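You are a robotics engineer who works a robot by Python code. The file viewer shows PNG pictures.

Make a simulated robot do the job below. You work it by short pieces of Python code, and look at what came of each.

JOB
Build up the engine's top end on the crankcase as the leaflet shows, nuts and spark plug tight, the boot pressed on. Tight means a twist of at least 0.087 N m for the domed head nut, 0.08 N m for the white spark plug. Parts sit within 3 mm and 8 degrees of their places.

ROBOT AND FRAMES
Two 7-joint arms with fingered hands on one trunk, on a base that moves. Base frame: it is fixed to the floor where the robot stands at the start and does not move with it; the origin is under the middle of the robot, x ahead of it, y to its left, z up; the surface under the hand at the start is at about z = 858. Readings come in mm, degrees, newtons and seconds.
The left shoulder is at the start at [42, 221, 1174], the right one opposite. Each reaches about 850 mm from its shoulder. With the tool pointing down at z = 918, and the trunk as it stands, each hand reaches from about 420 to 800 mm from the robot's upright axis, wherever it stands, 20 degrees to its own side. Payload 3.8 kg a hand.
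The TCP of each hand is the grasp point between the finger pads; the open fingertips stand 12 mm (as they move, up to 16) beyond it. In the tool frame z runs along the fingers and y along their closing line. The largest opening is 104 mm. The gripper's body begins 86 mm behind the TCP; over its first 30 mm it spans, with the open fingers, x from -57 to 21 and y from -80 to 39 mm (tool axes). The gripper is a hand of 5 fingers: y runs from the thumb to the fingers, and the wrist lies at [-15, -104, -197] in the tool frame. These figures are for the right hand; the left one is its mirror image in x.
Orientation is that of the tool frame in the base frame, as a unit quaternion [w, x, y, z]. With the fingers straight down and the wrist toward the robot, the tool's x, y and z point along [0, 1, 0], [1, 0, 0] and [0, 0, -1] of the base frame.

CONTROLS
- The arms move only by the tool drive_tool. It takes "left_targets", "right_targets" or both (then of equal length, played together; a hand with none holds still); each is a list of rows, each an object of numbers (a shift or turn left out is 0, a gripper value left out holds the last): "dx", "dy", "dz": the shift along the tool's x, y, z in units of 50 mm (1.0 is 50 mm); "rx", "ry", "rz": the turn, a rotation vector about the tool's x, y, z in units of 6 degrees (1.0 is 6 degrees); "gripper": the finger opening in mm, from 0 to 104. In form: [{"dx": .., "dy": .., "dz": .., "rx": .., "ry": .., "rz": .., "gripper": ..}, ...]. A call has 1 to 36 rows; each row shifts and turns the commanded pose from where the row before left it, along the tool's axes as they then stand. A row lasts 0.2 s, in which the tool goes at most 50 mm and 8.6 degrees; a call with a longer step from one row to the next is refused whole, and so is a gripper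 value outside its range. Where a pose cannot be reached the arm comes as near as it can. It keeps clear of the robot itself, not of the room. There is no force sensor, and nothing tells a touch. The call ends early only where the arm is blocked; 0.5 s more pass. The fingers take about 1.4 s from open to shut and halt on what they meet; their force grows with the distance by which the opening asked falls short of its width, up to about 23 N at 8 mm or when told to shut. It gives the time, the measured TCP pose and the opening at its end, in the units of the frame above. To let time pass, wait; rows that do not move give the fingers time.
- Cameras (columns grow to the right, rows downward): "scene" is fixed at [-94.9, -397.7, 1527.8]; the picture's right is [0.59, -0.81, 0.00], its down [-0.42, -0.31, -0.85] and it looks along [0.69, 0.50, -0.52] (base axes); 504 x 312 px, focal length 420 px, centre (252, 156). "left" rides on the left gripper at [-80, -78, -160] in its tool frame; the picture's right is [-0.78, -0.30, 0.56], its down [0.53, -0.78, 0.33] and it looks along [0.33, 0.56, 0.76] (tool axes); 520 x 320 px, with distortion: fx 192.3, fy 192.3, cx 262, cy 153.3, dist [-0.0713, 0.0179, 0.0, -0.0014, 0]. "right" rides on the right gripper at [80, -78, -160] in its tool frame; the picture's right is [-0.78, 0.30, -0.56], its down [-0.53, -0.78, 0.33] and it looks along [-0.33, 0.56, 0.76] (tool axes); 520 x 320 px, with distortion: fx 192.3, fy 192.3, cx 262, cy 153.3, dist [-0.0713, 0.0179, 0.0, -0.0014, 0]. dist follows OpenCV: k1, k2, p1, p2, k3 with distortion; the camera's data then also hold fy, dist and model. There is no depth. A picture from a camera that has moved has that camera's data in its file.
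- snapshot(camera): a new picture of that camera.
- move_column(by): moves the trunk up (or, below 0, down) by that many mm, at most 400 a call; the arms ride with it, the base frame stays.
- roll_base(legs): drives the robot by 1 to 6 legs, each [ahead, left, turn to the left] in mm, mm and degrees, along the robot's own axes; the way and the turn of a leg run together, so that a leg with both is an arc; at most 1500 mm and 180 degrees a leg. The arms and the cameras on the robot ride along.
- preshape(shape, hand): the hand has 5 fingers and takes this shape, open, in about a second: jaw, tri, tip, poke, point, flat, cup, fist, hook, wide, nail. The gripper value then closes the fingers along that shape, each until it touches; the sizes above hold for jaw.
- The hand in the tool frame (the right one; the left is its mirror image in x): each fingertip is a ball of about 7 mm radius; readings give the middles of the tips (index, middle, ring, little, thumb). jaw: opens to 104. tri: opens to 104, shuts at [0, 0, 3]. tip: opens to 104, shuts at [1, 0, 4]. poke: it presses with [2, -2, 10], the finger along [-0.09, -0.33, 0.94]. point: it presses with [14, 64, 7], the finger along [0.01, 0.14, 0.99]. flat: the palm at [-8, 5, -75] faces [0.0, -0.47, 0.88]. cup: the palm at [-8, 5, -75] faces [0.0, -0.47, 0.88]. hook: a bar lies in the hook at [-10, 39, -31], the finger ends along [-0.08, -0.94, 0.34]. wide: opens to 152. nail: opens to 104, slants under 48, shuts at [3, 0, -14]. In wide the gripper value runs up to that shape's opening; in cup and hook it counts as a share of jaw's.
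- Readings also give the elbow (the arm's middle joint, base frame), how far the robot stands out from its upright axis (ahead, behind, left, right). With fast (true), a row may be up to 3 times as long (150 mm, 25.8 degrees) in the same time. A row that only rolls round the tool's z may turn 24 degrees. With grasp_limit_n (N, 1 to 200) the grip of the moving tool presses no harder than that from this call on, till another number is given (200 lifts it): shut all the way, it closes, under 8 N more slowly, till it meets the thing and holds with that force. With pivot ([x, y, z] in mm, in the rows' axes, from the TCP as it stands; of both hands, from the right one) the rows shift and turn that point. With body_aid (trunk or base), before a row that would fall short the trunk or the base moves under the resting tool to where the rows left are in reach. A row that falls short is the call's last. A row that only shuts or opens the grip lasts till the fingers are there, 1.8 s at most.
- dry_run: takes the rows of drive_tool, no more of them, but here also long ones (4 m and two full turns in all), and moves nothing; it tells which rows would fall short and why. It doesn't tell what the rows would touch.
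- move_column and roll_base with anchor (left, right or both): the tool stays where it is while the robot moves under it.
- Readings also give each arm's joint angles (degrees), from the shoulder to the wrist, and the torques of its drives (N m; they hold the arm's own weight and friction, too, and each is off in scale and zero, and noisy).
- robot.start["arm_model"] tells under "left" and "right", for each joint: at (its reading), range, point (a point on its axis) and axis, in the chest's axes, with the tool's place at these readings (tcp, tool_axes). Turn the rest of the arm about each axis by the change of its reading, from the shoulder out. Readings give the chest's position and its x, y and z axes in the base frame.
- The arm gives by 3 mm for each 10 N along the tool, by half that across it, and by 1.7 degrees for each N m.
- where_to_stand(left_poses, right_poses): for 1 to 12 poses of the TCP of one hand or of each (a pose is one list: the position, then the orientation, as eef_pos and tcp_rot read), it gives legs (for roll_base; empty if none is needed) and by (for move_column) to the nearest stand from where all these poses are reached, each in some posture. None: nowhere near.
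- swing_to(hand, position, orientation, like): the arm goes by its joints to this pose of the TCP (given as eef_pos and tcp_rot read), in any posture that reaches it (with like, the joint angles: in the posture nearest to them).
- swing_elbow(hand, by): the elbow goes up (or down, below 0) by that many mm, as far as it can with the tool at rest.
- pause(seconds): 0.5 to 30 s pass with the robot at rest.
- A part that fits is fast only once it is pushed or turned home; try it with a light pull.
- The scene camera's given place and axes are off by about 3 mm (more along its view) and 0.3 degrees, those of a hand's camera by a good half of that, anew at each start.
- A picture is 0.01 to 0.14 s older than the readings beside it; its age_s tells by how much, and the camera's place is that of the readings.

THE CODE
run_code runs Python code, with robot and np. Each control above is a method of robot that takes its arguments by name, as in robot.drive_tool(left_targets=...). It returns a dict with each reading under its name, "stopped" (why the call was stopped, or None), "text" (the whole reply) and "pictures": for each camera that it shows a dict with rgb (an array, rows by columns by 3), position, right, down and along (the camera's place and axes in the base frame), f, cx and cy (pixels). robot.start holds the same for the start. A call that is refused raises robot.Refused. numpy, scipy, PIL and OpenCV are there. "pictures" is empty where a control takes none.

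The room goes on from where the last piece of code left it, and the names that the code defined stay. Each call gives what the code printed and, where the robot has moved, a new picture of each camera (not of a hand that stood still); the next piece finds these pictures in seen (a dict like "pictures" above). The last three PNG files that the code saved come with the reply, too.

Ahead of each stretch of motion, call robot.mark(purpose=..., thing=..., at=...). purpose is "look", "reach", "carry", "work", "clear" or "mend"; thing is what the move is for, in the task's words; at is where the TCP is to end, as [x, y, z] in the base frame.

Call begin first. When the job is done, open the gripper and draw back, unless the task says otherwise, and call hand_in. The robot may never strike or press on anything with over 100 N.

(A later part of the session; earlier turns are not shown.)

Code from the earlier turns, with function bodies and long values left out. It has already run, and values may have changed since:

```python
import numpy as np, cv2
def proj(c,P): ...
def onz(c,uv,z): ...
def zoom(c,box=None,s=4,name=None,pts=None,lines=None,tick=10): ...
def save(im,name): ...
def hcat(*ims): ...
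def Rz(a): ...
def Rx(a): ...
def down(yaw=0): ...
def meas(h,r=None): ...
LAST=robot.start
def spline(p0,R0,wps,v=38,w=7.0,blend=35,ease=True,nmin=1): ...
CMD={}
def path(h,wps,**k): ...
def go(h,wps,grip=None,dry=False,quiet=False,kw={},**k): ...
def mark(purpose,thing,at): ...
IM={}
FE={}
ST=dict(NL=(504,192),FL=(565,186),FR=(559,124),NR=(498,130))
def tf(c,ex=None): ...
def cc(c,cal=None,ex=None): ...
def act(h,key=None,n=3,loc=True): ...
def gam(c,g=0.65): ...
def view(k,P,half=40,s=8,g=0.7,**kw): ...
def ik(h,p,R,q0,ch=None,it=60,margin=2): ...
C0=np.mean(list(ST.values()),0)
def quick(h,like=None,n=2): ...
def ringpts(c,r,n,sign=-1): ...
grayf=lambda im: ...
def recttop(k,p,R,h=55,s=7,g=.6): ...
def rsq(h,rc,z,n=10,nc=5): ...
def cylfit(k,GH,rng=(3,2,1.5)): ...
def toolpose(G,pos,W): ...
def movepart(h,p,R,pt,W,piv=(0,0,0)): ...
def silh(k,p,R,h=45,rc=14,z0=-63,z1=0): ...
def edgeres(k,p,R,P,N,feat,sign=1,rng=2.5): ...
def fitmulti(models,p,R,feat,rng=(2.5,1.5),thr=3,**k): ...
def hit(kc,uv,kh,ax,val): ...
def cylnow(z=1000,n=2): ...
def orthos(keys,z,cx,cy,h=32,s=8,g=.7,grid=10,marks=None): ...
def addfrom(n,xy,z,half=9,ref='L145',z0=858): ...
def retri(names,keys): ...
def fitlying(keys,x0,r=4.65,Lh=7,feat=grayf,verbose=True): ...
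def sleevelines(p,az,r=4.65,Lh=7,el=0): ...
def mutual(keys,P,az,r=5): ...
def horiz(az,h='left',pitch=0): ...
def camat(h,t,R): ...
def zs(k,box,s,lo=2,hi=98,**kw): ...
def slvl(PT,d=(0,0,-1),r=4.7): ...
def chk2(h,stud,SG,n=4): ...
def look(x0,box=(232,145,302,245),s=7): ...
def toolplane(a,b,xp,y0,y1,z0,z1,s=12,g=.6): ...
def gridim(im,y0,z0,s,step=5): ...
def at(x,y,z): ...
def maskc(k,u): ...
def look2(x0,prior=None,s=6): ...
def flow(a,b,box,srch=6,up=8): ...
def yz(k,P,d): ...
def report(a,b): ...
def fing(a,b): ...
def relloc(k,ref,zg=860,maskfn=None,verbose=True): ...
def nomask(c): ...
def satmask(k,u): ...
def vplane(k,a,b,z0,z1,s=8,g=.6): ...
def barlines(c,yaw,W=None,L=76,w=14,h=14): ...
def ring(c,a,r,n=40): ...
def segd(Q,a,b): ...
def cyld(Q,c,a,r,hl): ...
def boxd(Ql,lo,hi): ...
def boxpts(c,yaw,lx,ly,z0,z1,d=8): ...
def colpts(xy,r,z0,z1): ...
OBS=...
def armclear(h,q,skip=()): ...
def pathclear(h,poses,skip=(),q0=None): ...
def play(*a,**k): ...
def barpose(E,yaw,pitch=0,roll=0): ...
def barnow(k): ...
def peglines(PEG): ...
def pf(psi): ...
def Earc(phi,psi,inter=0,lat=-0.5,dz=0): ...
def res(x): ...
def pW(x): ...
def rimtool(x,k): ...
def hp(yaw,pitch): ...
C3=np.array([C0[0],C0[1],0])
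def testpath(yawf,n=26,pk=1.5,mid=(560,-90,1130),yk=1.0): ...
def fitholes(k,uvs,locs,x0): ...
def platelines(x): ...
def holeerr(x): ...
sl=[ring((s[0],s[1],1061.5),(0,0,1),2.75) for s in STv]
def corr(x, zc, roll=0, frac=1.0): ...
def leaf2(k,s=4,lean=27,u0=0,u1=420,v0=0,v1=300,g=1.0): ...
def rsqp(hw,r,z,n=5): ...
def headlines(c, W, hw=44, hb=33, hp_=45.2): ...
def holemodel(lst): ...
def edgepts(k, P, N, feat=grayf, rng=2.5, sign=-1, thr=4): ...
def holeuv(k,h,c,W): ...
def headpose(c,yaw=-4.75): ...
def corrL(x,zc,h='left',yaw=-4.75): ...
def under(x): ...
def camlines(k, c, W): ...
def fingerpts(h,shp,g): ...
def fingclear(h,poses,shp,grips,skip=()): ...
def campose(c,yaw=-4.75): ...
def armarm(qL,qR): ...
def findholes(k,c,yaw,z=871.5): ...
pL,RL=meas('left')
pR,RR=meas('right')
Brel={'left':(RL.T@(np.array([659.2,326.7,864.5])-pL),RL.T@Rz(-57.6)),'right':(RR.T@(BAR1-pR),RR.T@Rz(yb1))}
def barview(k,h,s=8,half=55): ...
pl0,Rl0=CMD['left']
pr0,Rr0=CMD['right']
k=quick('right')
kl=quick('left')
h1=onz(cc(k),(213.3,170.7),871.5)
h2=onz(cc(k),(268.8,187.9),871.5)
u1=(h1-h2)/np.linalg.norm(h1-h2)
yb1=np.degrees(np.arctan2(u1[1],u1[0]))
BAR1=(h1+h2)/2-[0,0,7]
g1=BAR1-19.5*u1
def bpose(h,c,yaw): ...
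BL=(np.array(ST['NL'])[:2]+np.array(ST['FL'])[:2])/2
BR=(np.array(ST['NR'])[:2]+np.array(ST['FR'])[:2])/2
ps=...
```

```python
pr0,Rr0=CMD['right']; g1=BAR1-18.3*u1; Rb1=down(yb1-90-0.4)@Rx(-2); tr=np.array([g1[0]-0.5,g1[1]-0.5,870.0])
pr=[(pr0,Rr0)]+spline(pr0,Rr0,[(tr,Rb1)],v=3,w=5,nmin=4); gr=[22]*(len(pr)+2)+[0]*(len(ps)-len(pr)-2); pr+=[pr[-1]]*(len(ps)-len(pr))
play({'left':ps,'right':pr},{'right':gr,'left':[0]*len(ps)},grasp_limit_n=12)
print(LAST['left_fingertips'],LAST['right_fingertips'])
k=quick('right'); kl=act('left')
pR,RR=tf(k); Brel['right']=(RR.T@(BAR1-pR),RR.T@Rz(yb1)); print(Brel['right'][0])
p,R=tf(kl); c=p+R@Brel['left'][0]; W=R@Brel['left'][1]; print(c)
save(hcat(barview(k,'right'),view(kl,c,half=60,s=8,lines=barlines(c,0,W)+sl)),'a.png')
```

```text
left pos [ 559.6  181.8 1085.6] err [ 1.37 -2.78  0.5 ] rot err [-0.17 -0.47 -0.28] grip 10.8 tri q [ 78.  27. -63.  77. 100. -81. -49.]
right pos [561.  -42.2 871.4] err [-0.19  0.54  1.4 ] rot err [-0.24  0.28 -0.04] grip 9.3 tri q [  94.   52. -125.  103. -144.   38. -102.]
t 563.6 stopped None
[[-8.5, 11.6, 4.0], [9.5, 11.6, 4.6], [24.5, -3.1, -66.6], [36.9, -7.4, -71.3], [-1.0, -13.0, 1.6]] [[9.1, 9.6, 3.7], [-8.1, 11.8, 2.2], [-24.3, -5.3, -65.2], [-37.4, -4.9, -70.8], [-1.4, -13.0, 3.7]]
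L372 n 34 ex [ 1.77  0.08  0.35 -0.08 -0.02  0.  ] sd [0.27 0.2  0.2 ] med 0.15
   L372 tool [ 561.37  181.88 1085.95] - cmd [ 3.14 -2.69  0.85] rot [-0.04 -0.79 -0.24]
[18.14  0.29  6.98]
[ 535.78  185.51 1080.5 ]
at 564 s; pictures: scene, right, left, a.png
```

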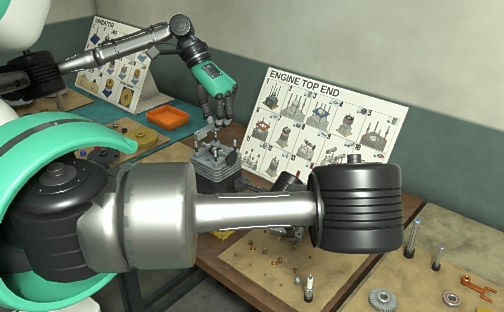

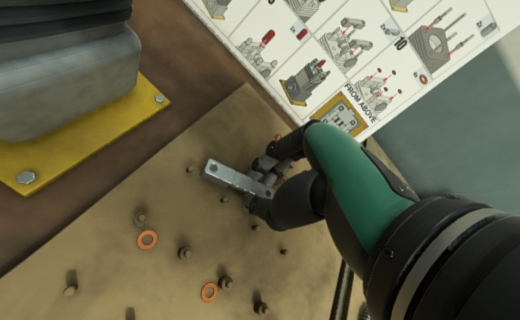

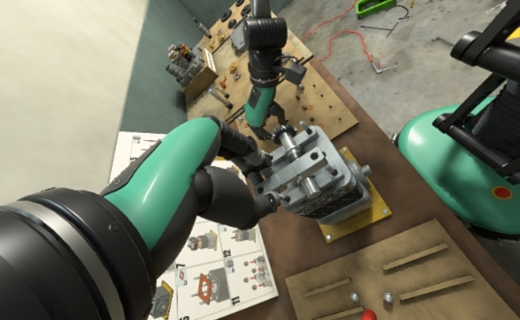

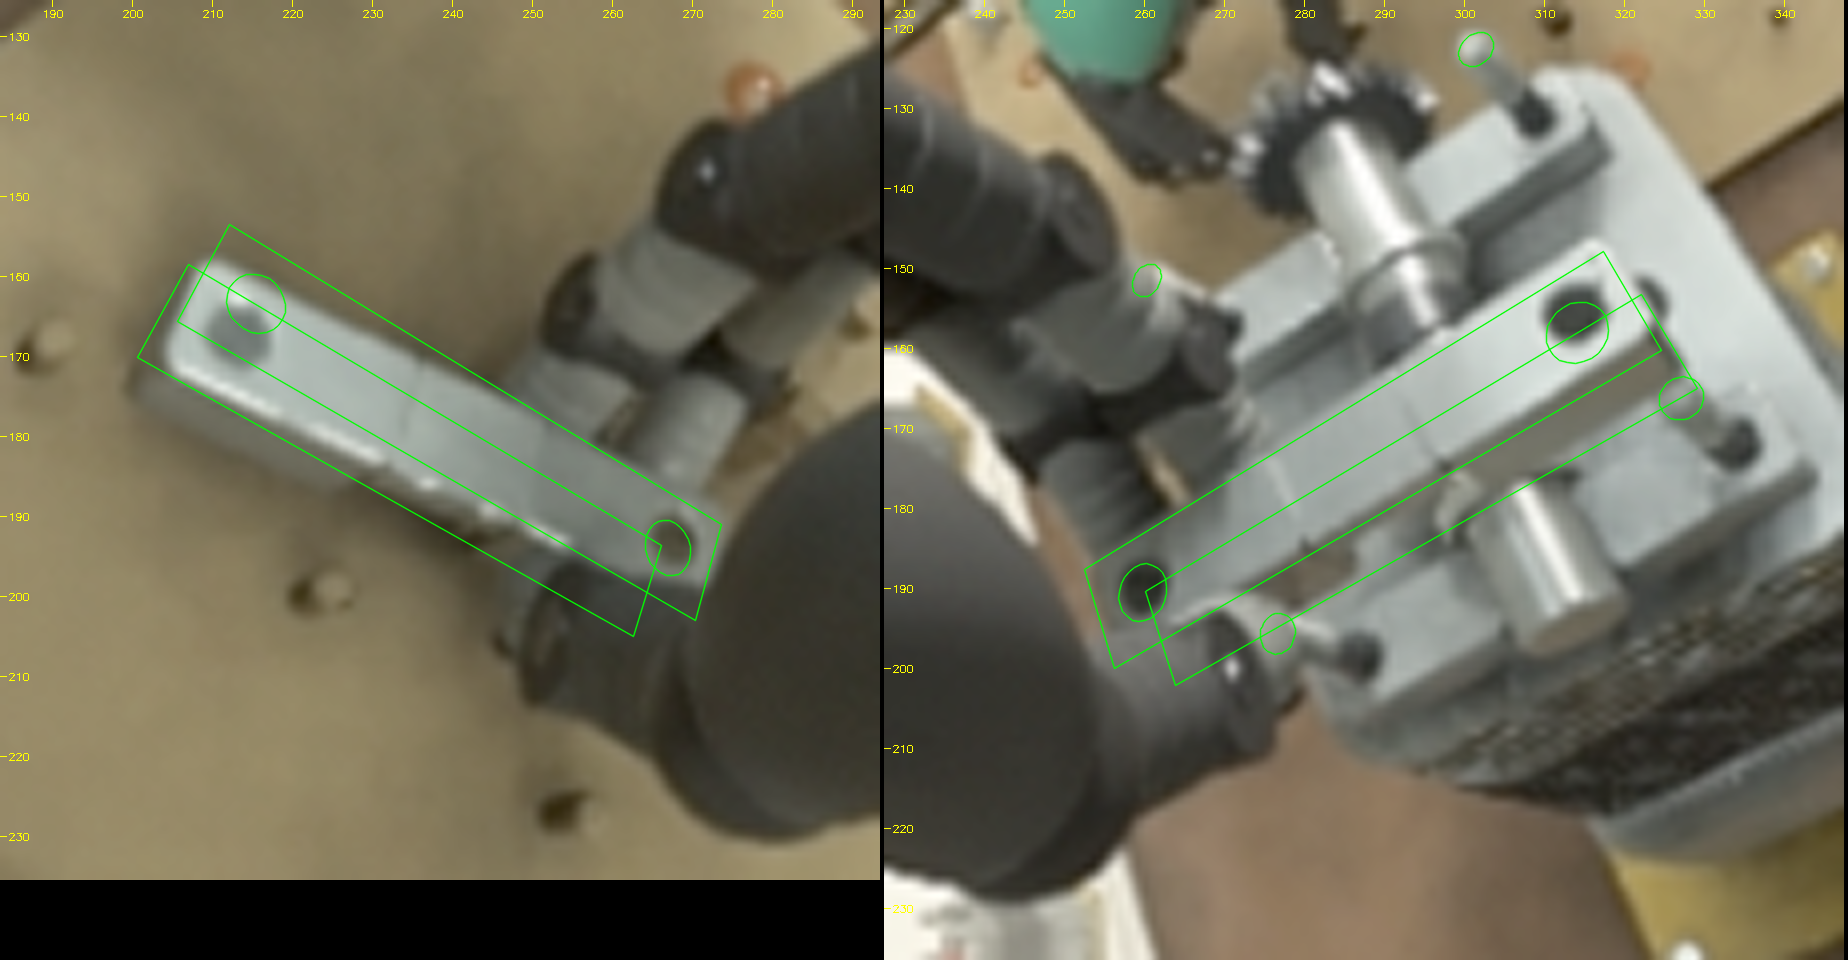

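```python
def barmeas(k,h,uvs=None,verbose=True):
    p,R=tf(k); c=p+R@Brel[h][0]; W=R@Brel[h][1]; out=[]
    for i,s in enumerate((31,-31)):
        top=c+W@np.array([s,0,7])
        if uvs is not None: top=onz(cc(k),uvs[i],top[2])
        r=holeuv(k,(0,0,0,3.65),top,np.eye(3))
        out.append(r[0] if r is not None else top)
        if verbose: print('  hole',np.round(out[-1],2),None if r is None else (round(r[1],2),round(r[2],2)))
    d=out[0]-out[1]; print('  length %.2f'%np.linalg.norm(d))
    ex=d/np.linalg.norm(d); ez=W[:,2]-ex*(W[:,2]@ex); ez/=np.linalg.norm(ez); Wn=np.c_[ex,np.cross(ez,ex),ez]
    cn=(out[0]+out[1])/2-7*ez; Brel[h]=(R.T@(cn-p),R.T@Wn)
    return cn,Wn
def barerr(c,W,names):
    return [np.round(np.append((c+W@np.array([s,0,-7]))[:2]-np.array(ST[n])[:2],(c+W@np.array([s,0,-7]))[2]),1) for s,n in zip((31,-31),names)]
c,W=barmeas(kl,'left',[(313.6,155.9),(259.6,190)]); print(barerr(c,W,('NL','FL')))
def barcorr(h,c,W,mid,z,yaw):
    p,R=CMD[h]; D=Rz(yaw)@W.T; return np.array([mid[0],mid[1],z+7])+D@(p-c),D@R
pp,RR=barcorr('left',c,W,BL,1064.5,-184.75)
go('left',[(pp,RR)],v=4)
kl=act('left'); c,W=barmeas(kl,'left'); print(barerr(c,W,('NL','FL')))
save(view(kl,c,half=50,s=10,lines=barlines(c,0,W)+sl),'a.png')
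```

```text
hole [ 503.74  186.09 1087.07] (np.float64(3.6), np.float64(0.06))
  hole [ 565.97  182.36 1087.93] (np.float64(3.5), np.float64(0.1))
  length 62.35
[array([   2.5,   -4.6, 1073.1]), array([   2.5,   -3.2, 1073.9])]
left pos [ 556.4  185.8 1075.9] err [ 0.51 -2.12  0.12] rot err [-0.21 -0.68  0.  ] grip 10.8 tri q [ 77.  27. -63.  77. 100. -81. -50.]
t 564.8 stopped None
L373 n 34 ex [ 1.86  0.37  0.89 -0.09  0.04  0.01] sd [0.24 0.17 0.19] med 0.15
   L373 tool [ 558.26  186.17 1076.79] - cmd [ 2.37 -1.75  1.01] rot [-0.1  -0.85  0.03]
  hole [ 500.74  191.41 1078.64] (np.float64(3.59), np.float64(0.05))
  hole [ 562.93  186.56 1078.7 ] (np.float64(3.49), np.float64(0.1))
  length 62.37
[array([  -0.7,    0.7, 1064.6]), array([  -0.7,    1. , 1064.7])]
at 565 s; pictures: scene, left, a.png
```

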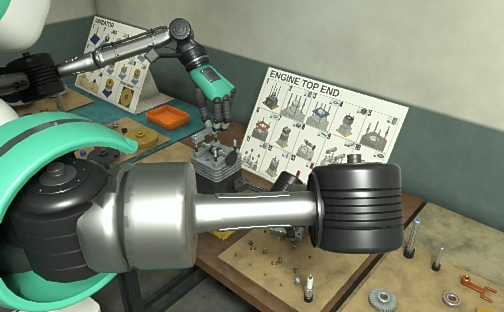

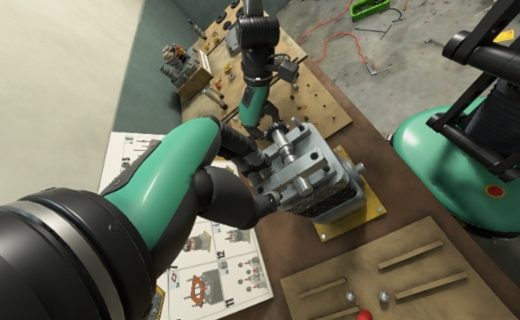

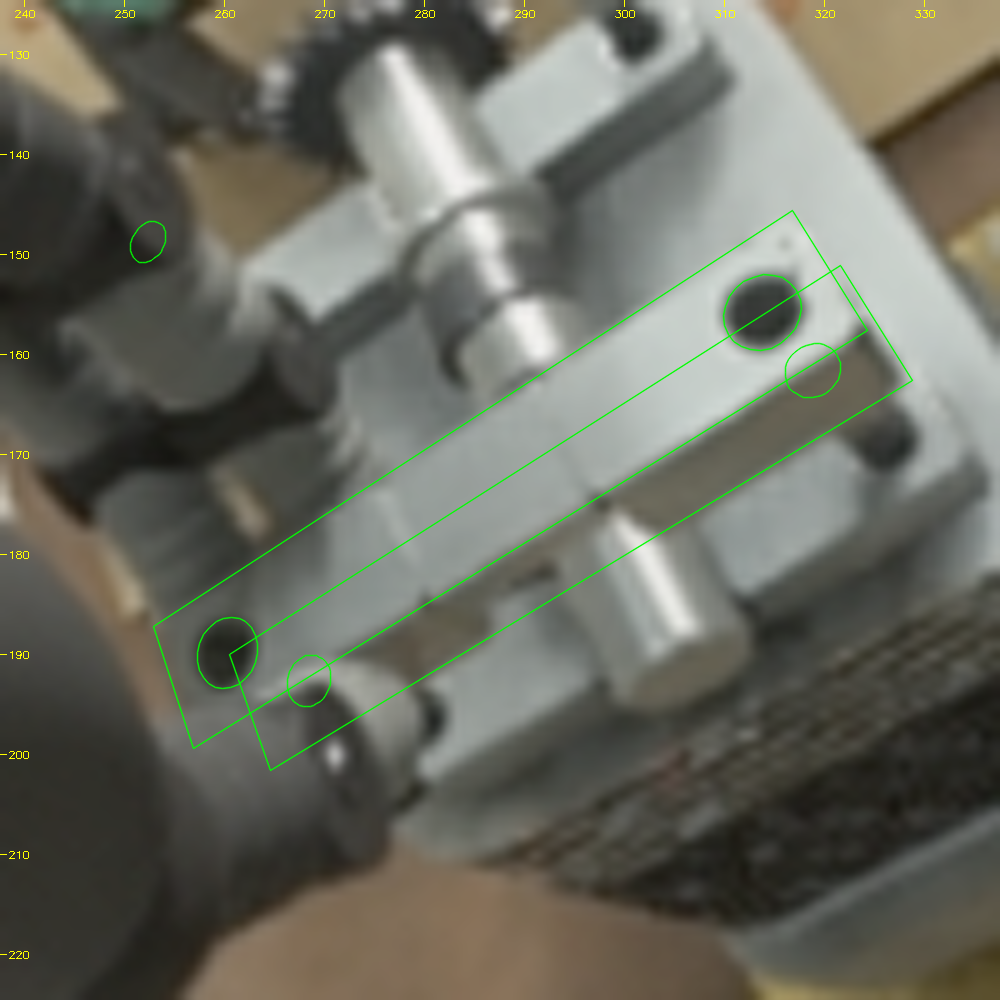

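```python
p0,R0=CMD['left']; p0=p0+[0.9,-1.1,0]
mark('carry','cap bar onto the studs',p0+[0,0,-28])
play({'left':[(p0+[0,0,-d],R0) for d in (1,2.5,4,6,8)]})
kl=act('left'); p,R=tf(kl); c=p+R@Brel['left'][0]; W=R@Brel['left'][1]; print(barerr(c,W,('NL','FL')),LAST['left_fingertips'])
save(view(kl,c,half=50,s=10,lines=barlines(c,0,W)+sl),'a.png')
```

```text
left pos [ 558.1  184.9 1069.2] err [ 1.31 -1.92  1.42] rot err [-0.21 -0.68  0.  ] grip 10.0 tri q [ 76.  27. -63.  76. 100. -81. -50.]
t 566.3 stopped None
L374 n 34 ex [ 1.39 -0.16 -0.1  -0.06  0.02 -0.04] sd [0.22 0.16 0.2 ] med 0.15
   L374 tool [ 559.49  184.74 1069.1 ] - cmd [ 2.7  -2.07  1.32] rot [-0.08 -0.9   0.03]
[array([   0.5,   -0.7, 1056.9]), array([   0.5,   -0.4, 1057. ])] [[-8.5, 11.6, 4.0], [9.5, 11.6, 4.6], [24.5, -3.1, -66.6], [36.9, -7.4, -71.3], [-0.2, -13.1, 2.8]]
at 566 s; pictures: scene, left, a.png
```

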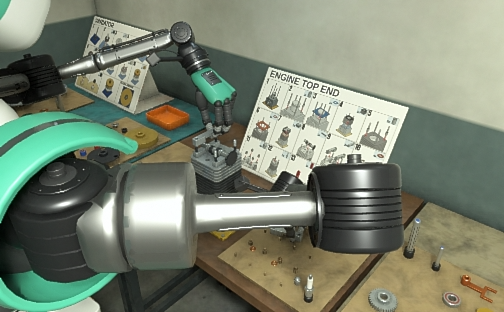

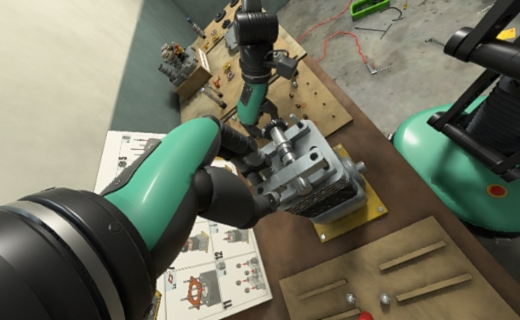

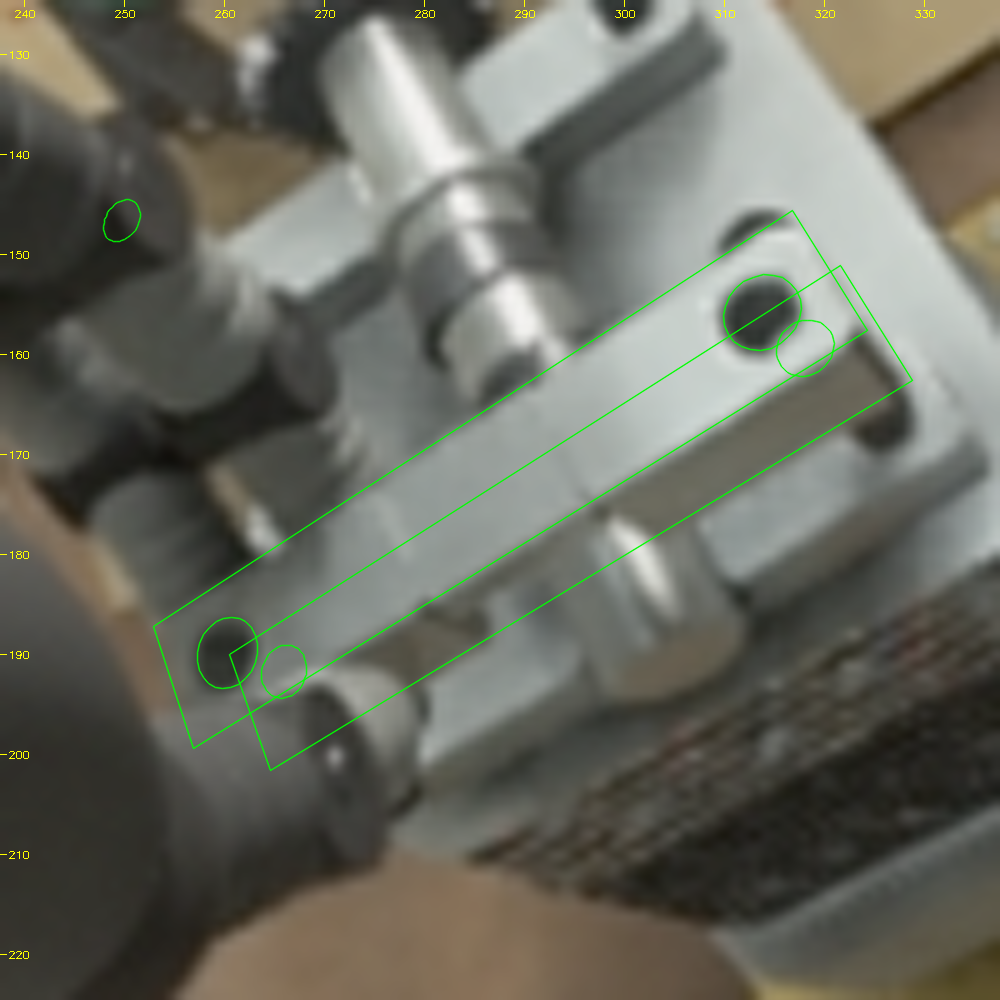

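```python
p0,R0=CMD['left']; p0=p0+[-0.4,0.4,0]
play({'left':[(p0+[0,0,-d],R0) for d in (2.5,6.5,11,15,18,20)]})
kl=act('left'); p,R=tf(kl); c=p+R@Brel['left'][0]; W=R@Brel['left'][1]; print(barerr(c,W,('NL','FL')),LAST['left_fingertips'])
cs=np.array([BL[0],BL[1],1043.7])
save(view(kl,c,half=50,s=10,lines=barlines(cs,-4.75)+sl),'a.png')
```

```text
left pos [ 556.8  185.8 1048.7] err [ 0.41 -1.42  0.92] rot err [-0.09 -0.57  0.12] grip 9.8 tri q [ 74.  27. -64.  76.  99. -79. -52.]
t 568.0 stopped None
L375 n 32 ex [ 2.28 -0.17  0.   -0.09  0.09 -0.06] sd [0.19 0.15 0.2 ] med 0.14
   L375 tool [ 559.08  185.63 1048.7 ] - cmd [ 2.69 -1.59  0.92] rot [-0.13 -0.85  0.07]
[array([   0.1,    0.1, 1036.5]), array([   0.1,    0.5, 1036.6])] [[-8.2, 10.2, 2.9], [9.0, 9.0, 3.7], [24.5, -3.1, -66.6], [36.9, -7.4, -71.3], [0.6, -10.3, 1.5]]
at 568 s; pictures: scene, left, a.png
```

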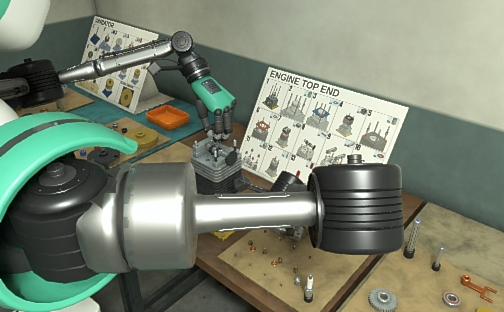

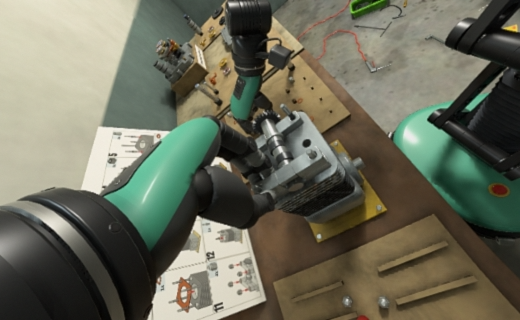

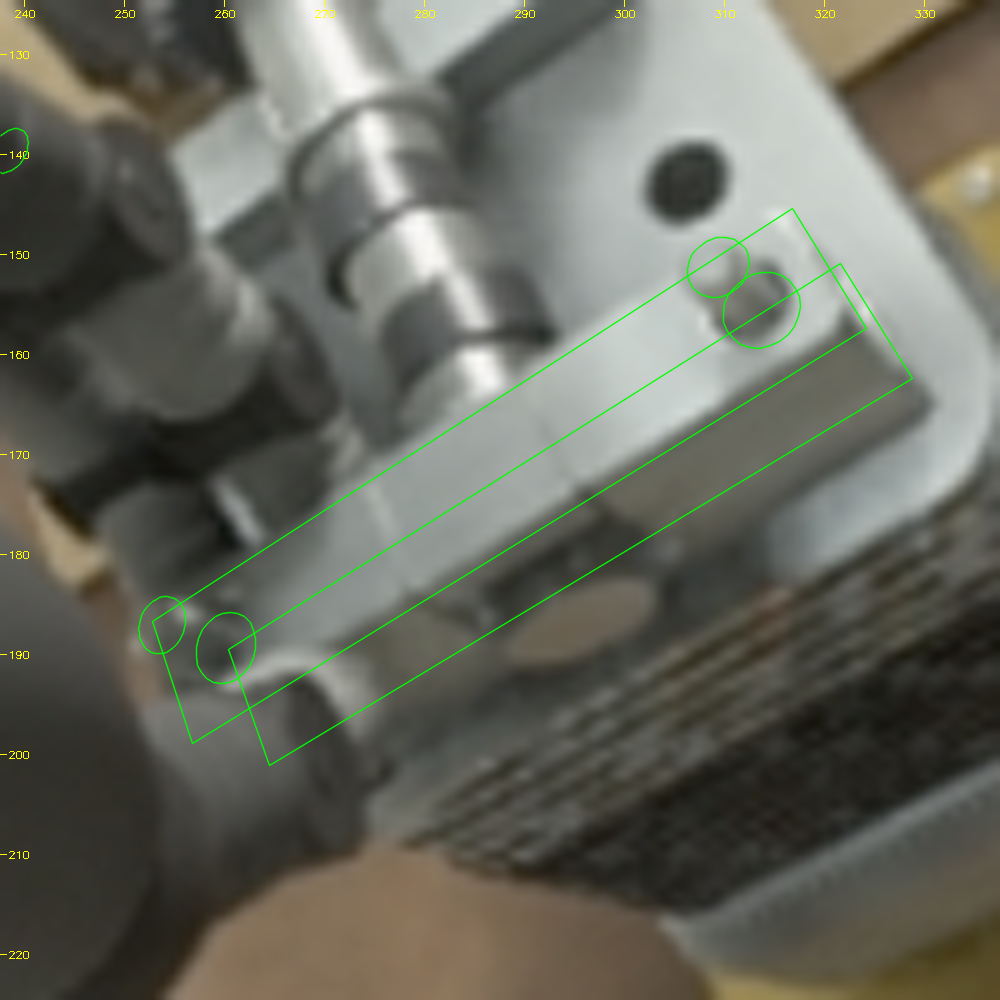

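```python
k='R371' if 'R371' in IM else [x for x in IM if x[0]=='R'][-1]; print(k)
c,W=barmeas(k,'right',[(213.3,167.6),(267.3,193.6)])
OBS['barL']=boxpts(BL,-4.8,76,14,1037,1051,d=5)
p0,R0=CMD['left']; VIEWL=(np.array([545,330,1085.]),down(-30)@Rx(-12))
pl=[(p0,R0),(p0,R0)]+spline(p0,R0,[(p0+[0,0,40],None),((555,260,1100),down(-70)@Rx(-4)),VIEWL],v=25,w=7,blend=20)
yw=np.degrees(np.arctan2(W[1,0],W[0,0]))
wps=[(CMD['right'][0]+[-2,0,40],None),bpose('right',(555,10,1010),yw-35),bpose('right',(532,100,1095),10),bpose('right',(BR[0],BR[1],1081),-4.75)]
pr=path('right',wps,v=28,w=7)
print(len(pl),len(pr),pathclear('left',pl),pathclear('right',pr)); print(fingclear('left',pl,'tri',26)[2:8],min(fingclear('right',pr,'tri',12)))
Qb=np.array([[x,y,z] for x in np.linspace(-38,38,9) for y in (-7,7) for z in (-7,7)])
print([int(min(np.linalg.norm((p+R@Brel['right'][0]+Qb@(R@Brel['right'][1]).T)[:,None]-OBS[o][None],axis=2).min() for o in ('studs','cyl','head','camshaft'))) for p,R in pr])
qL_=np.array(LAST['left_joint angles']); qR_=np.array(LAST['right_joint angles']); dd=[]
for i in range(max(len(pl),len(pr))):
    qL_,e=ik('left',*pl[min(i,len(pl)-1)],qL_); qR_,e=ik('right',*pr[min(i,len(pr)-1)],qR_); dd.append(armarm(qL_,qR_))
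print(dd)
r=play({'left':pl,'right':pr+[bpose('right',(BR[0],BR[1],1043),-4.75)]},dry=True)
```

```text
R371
  hole [549.57   5.9  871.5 ] (np.float64(3.79), np.float64(0.05))
  hole [565.02 -55.17 871.5 ] (np.float64(3.25), np.float64(0.15))
  length 63.00
15 19 ((72.1, 'body', 'studs', 0, 0.0), array([ 65.,  67., -59., 120.,  65., -54.,  24.])) ((61.3, 'camera', 'camshaft', 3, 0.0), array([ 114.,   -0., -115.,   71.,  -72.,  113.,  -17.]))
[(5, 'camshaft'), (14, 'studs'), (18, 'studs'), (25, 'studs'), (39, 'studs'), (50, 'studs')] (17, 'studs')
[96, 95, 88, 81, 75, 68, 59, 52, 44, 35, 30, 28, 21, 19, 23, 24, 19, 14, 13]
[136, 136, 116, 100, 91, 88, 87, 85, 83, 84, 87, 94, 104, 102, 94, 88, 82, 79, 74]
every row is in reach
left fingertips at the last pose, as now bent (base frame): [[550.0, 316.0, 1084.0], [558.0, 331.0, 1083.0], [542.0, 359.0, 1149.0], [546.0, 371.0, 1153.0], [538.0, 334.0, 1081.0]]
right fingertips at the last pose, as now bent (base frame): [[518.0, 116.0, 1045.0], [501.0, 119.0, 1047.0], [487.0, 139.0, 1114.0], [476.0, 142.0, 1120.0], [515.0, 136.0, 1047.0]]
at 568 s; pictures: scene
```

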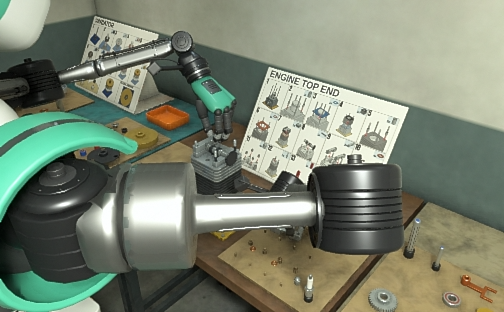

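```python
mark('carry','cap bar',pr[-1][0])
play({'left':pl,'right':pr},{'left':[26]*len(pl),'right':[0]*len(pr)})
k=act('right'); kl=act('left'); print(LAST['right_fingertips'])
p,R=tf(k); c=p+R@Brel['right'][0]; W=R@Brel['right'][1]
save(hcat(view(k,c,half=55,s=8,lines=barlines(c,0,W)+sl),view(kl,C3+[0,0,1060],half=60,s=8,lines=barlines(c,0,W)+barlines(cs,-4.75)+sl)),'a.png')
```

```text
left pos [ 544.5  327.8 1084.9] err [-0.5 -2.2 -0.1] rot err [-0.17 -0.49 -0.26] grip 24.3 tri q [ 65.  68. -60. 120.  65. -52.  24.]
right pos [ 510.2  129.1 1086.5] err [ 0.74  0.9  -1.4 ] rot err [-0.23  0.55 -0.18] grip 6.7 tri q [ 114.   -1. -116.   70.  -71.  112.  -18.]
t 572.2 stopped None
R376 n 34 ex [ 1.05 -1.04  1.   -0.04 -0.02 -0.04] sd [0.26 0.21 0.2 ] med 0.13
   R376 tool [ 511.25  128.06 1087.5 ] - cmd [ 1.79 -0.14 -0.4 ] rot [-0.29  0.28 -0.16]
L377 n 97 ex [ 1.79  1.62 -0.85 -0.01 -0.09 -0.08] sd [0.23 0.14 0.32] med 0.09
   L377 tool [ 546.29  329.42 1084.05] - cmd [ 1.29 -0.58 -0.95] rot [ 0.16 -0.58 -0.33]
[[9.2, 7.8, 4.0], [-7.9, 9.9, 3.2], [-25.1, -3.4, -65.4], [-37.4, -4.9, -70.8], [2.1, -8.4, 2.6]]
at 572 s; pictures: scene, right, left, a.png
```

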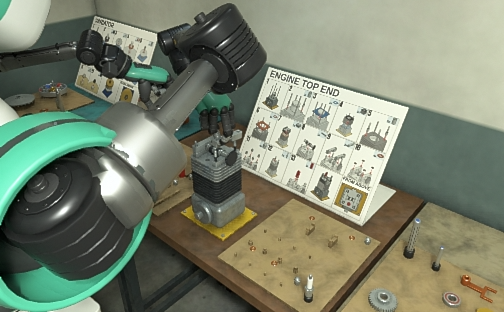

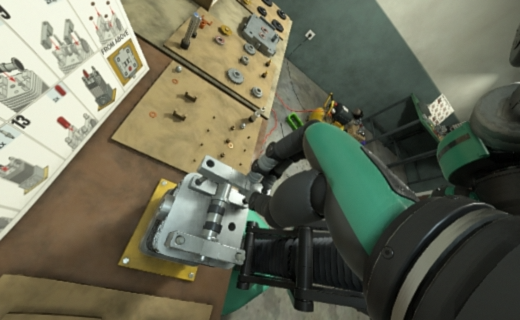

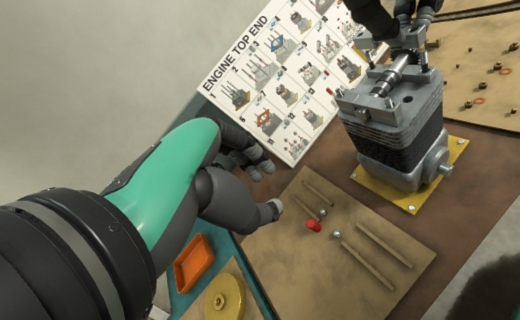

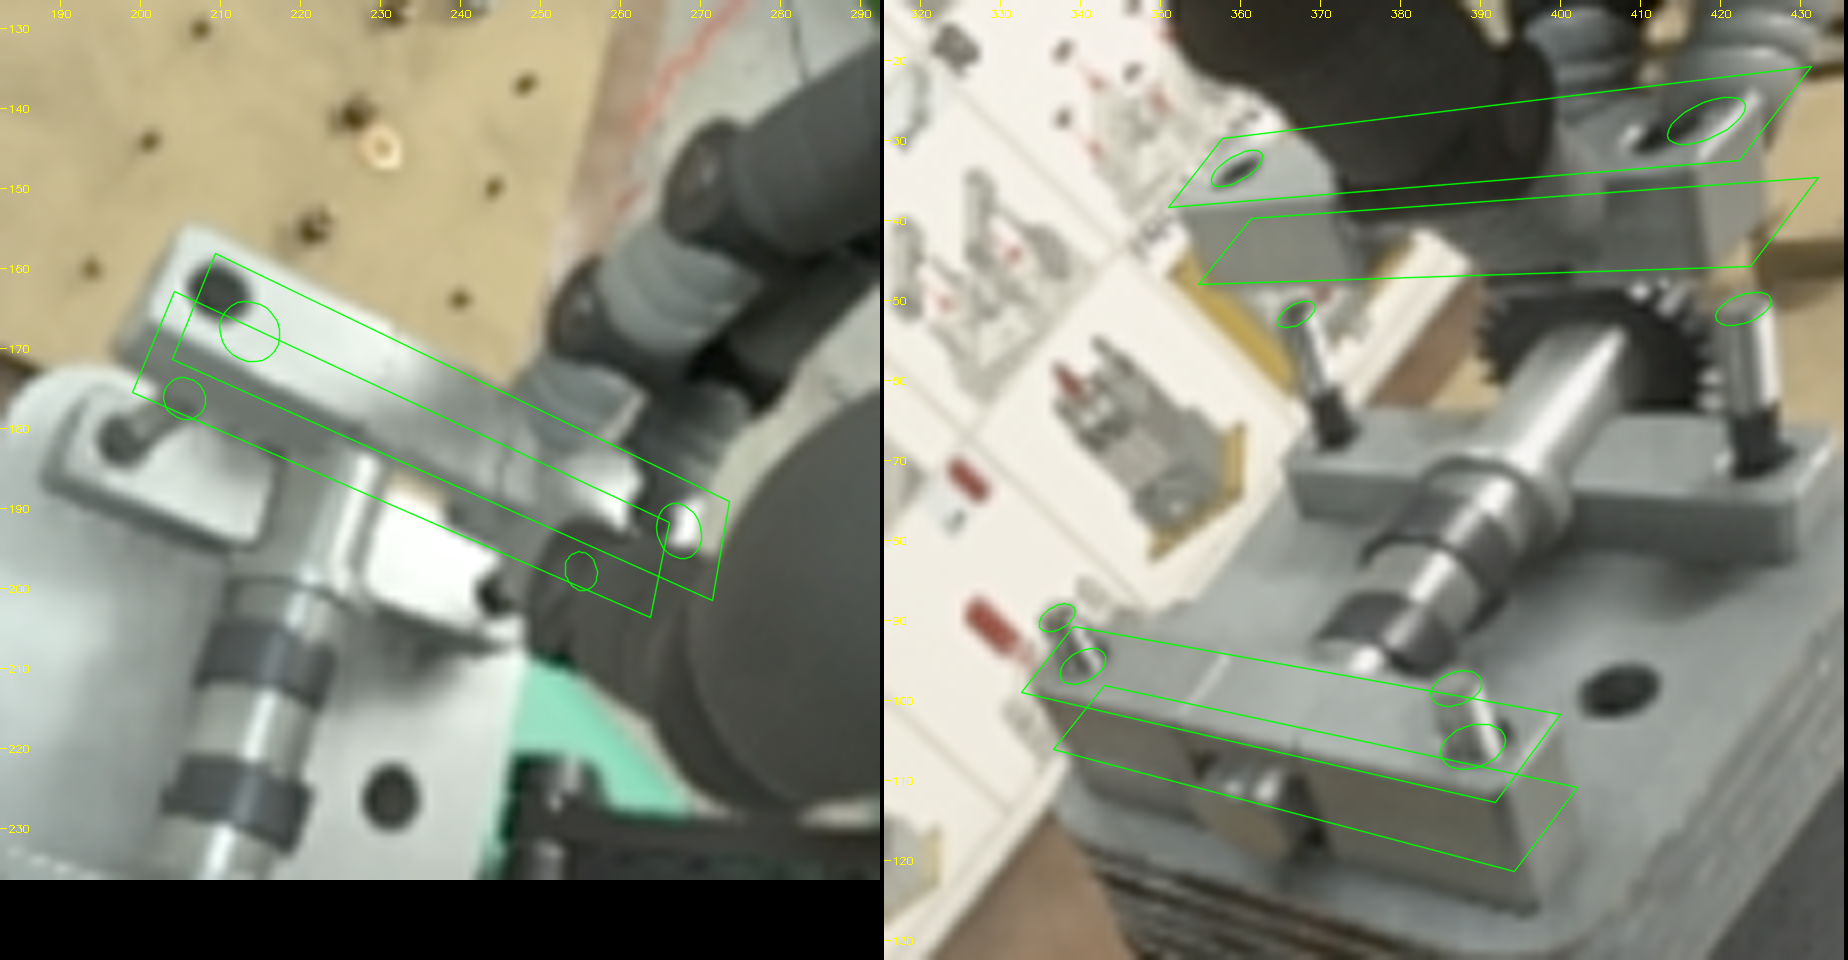

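```python
def tri2(obs):
    A_=np.zeros((3,3)); b_=np.zeros(3)
    for kk,uv in obs:
        o=np.array(cc(kk)['position']); d=onz(cc(kk),uv,1000.)-o; d/=np.linalg.norm(d); M=np.eye(3)-np.outer(d,d); A_+=M; b_+=M@o
    X=np.linalg.solve(A_,b_); return X,[np.round(proj(cc(kk),X[None])[0]-uv,2) for kk,uv in obs]
hf,e=tri2([(k,(209.8,163)),(kl,(359,33.5))]); print(hf,e)
for z in (1084,1086,1088,1090,1092):
    hn=onz(cc(kl),(412,29.5),z); print(z,np.round(hn,1),round(np.linalg.norm(hn-hf),1),np.round(proj(cc(k),hn[None])[0],1))
save(hcat(zoom(gam(k,1.0),(190,145,285,215),s=10),zoom(gam(kl,0.6),(345,5,440,65),s=10)),'a.png')
print(robot.snapshot(camera='right')['time_s'] if False else '')
```

```text
[ 564.02  118.73 1084.58] [array([-0.04,  0.03]), array([ 0.03, -0.04])]
1084 [ 505.2  124.7 1084. ] 59.1 [260.4 188.2]
1086 [ 503.8  127.5 1086. ] 60.8 [262.2 190.7]
1088 [ 502.4  130.3 1088. ] 62.8 [264.1 193.3]
1090 [ 501.   133.1 1090. ] 64.8 [266. 196.]
1092 [ 499.6  135.9 1092. ] 67.1 [268.  198.7]
at 572 s; pictures: a.png
```

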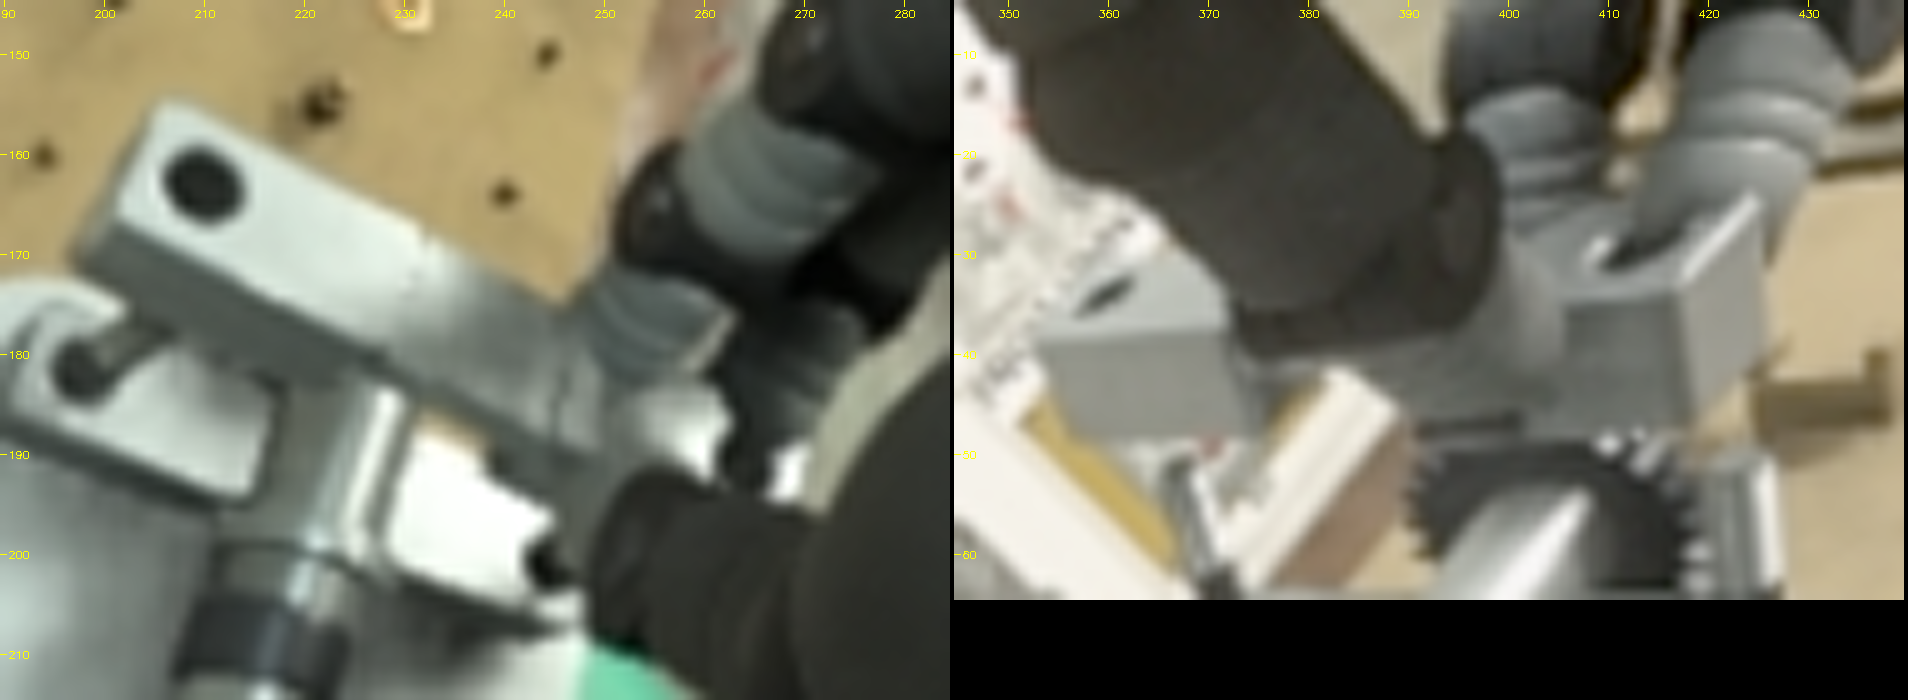

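```python
def barfrom(hf,hn,k,h='right'):
    ex=(hf-hn)/np.linalg.norm(hf-hn); ez=np.array([0,0,1.])-ex*ex[2]; ez/=np.linalg.norm(ez); Wn=np.c_[ex,np.cross(ez,ex),ez]; cn=(hf+hn)/2-7*ez
    p,R=tf(k); Brel[h]=(R.T@(cn-p),R.T@Wn); return cn,Wn
hn,e=tri2([(k,(263.5,191.3)),(kl,(412,29.5))]); print(hn,e,np.linalg.norm(hn-hf))
c,W=barfrom(hf,hn,k); print(barerr(c,W,('FR','NR')))
pp,RR=barcorr('right',c,W,BR,1065,-4.75)
go('right',[(pp,RR)],v=4,w=3)
k=act('right'); kl=act('left'); print(LAST['right_fingertips'])
p,R=tf(k); c=p+R@Brel['right'][0]; W=R@Brel['right'][1]; print(barerr(c,W,('FR','NR')))
save(hcat(zoom(gam(k,1.0),(190,145,285,215),s=10,lines=barlines(c,0,W)+sl),zoom(gam(kl,0.6),(345,15,440,85),s=10,lines=barlines(c,0,W)+sl)),'a.png')
```

```text
[ 503.12  128.33 1086.99] [array([-0.29,  0.22]), array([ 0.3 , -0.42])] 61.70008662636763
[array([   5.4,   -4.7, 1070.6]), array([   6.1,   -0.1, 1073. ])]
right pos [ 504.6  129.7 1079.4] err [ 1.77  0.81 -0.76] rot err [ 0.14  0.41 -0.1 ] grip 6.6 tri q [ 115.    1. -116.   77.  -74.  109.  -17.]
t 573.6 stopped None
R378 n 39 ex [ 0.89 -0.97 -0.06 -0.    0.03 -0.03] sd [0.23 0.19 0.22] med 0.12
   R378 tool [ 505.49  128.73 1079.34] - cmd [ 2.66 -0.17 -0.82] rot [ 0.08  0.17 -0.21]
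L379 n 99 ex [ 1.71  1.67 -0.83 -0.02 -0.08 -0.09] sd [0.23 0.13 0.31] med 0.09
   L379 tool [ 546.21  329.47 1083.87] - cmd [ 1.21 -0.53 -1.13] rot [ 0.14 -0.55 -0.34]
[[9.2, 7.8, 4.0], [-8.9, 9.7, 3.0], [-25.1, -3.4, -65.4], [-37.4, -4.9, -70.8], [2.1, -8.4, 2.6]]
[array([   0.9,   -0.1, 1064.6]), array([   0.9,    0. , 1064.5])]
at 574 s; pictures: scene, right, a.png
```

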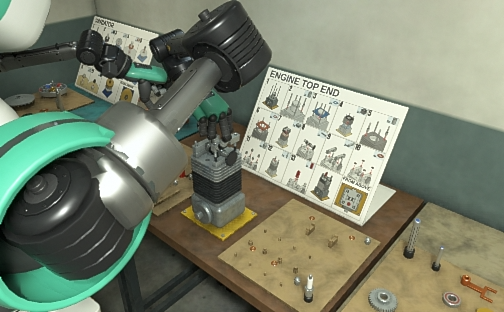

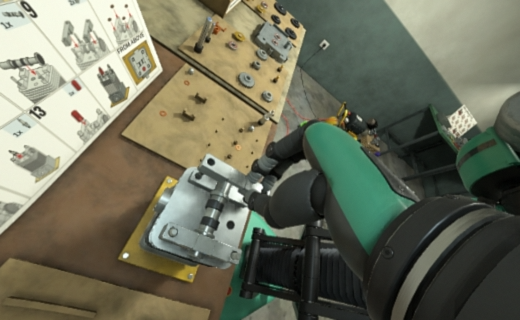

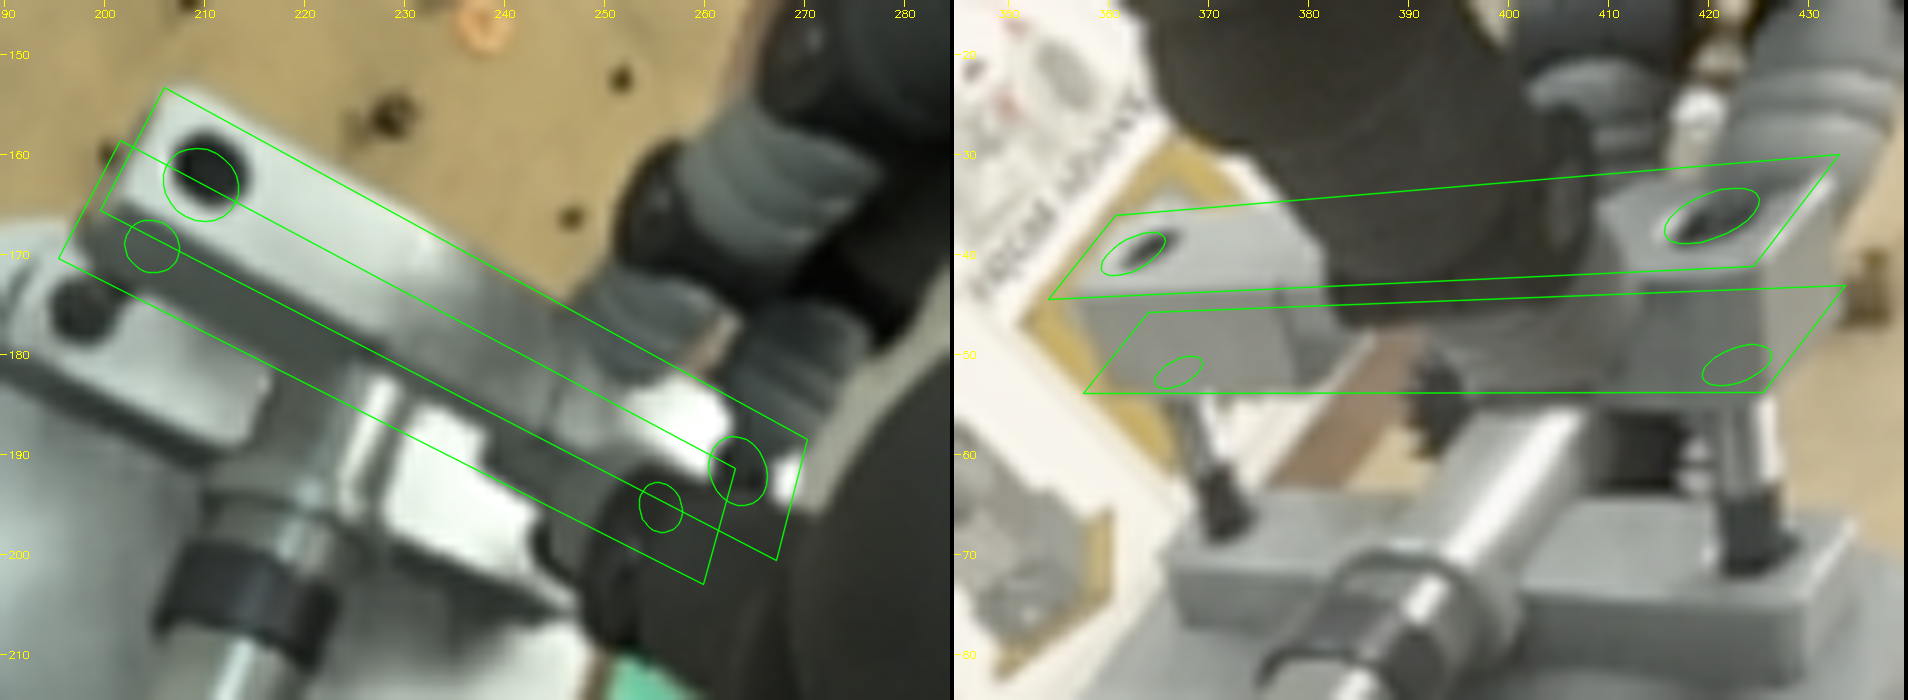

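```python
hf,e=tri2([(k,(210.7,161.6)),(kl,(363.8,39.5))]); hn,e2=tri2([(k,(263.8,191.3)),(kl,(421,36.3))]); print(hf,hn,e,e2)
hf=hf+[0,-0.3,0]
c,W=barfrom(hf,hn,k); print(barerr(c,W,('FR','NR')))
pp,RR=barcorr('right',c,W,BR,1063.5,-4.75)
mark('carry','cap bar onto the studs',pp+[0,0,-27])
play({'right':[(pp+[0,0,-d],RR) for d in (0,1.5,3,5,7)]})
k=act('right'); kl=act('left'); print(LAST['right_fingertips'])
p,R=tf(k); c=p+R@Brel['right'][0]; W=R@Brel['right'][1]; print(barerr(c,W,('FR','NR')))
save(hcat(zoom(gam(k,1.0),(190,145,285,215),s=10,lines=barlines(c,0,W)+sl),zoom(gam(kl,0.6),(345,15,440,85),s=10,lines=barlines(c,0,W)+sl)),'a.png')
```

```text
[ 558.46  121.24 1077.57] [ 496.68  127.93 1078.05] [array([-0.18,  0.12]), array([ 0.12, -0.16])] [array([-0.18,  0.12]), array([ 0.19, -0.25])]
[array([   0.1,   -2.5, 1063.6]), array([   0.3,   -0.6, 1064. ])]
right pos [ 503.9  129.2 1072.1] err [ 1.5  -0.52 -0.56] rot err [-0.12  0.31 -0.08] grip 6.6 tri q [ 115.    1. -116.   78.  -75.  108.  -17.]
t 574.9 stopped None
R380 n 38 ex [ 1.05  0.14  0.68 -0.01  0.03  0.01] sd [0.24 0.21 0.25] med 0.12
   R380 tool [ 504.95  129.34 1072.78] - cmd [ 2.55 -0.39  0.12] rot [-0.17  0.15 -0.11]
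L381 n 100 ex [ 1.7   1.73 -0.78 -0.02 -0.09 -0.09] sd [0.22 0.13 0.31] med 0.09
   L381 tool [ 546.3   329.53 1083.82] - cmd [ 1.3  -0.47 -1.18] rot [ 0.14 -0.55 -0.34]
[[9.2, 7.8, 4.0], [-8.9, 9.7, 3.0], [-25.1, -3.4, -65.4], [-37.4, -4.9, -70.8], [2.1, -8.4, 2.6]]
[array([  -0.1,   -0.3, 1057.5]), array([  -0.1,   -0.3, 1057.4])]
at 575 s; pictures: scene, right, a.png
```

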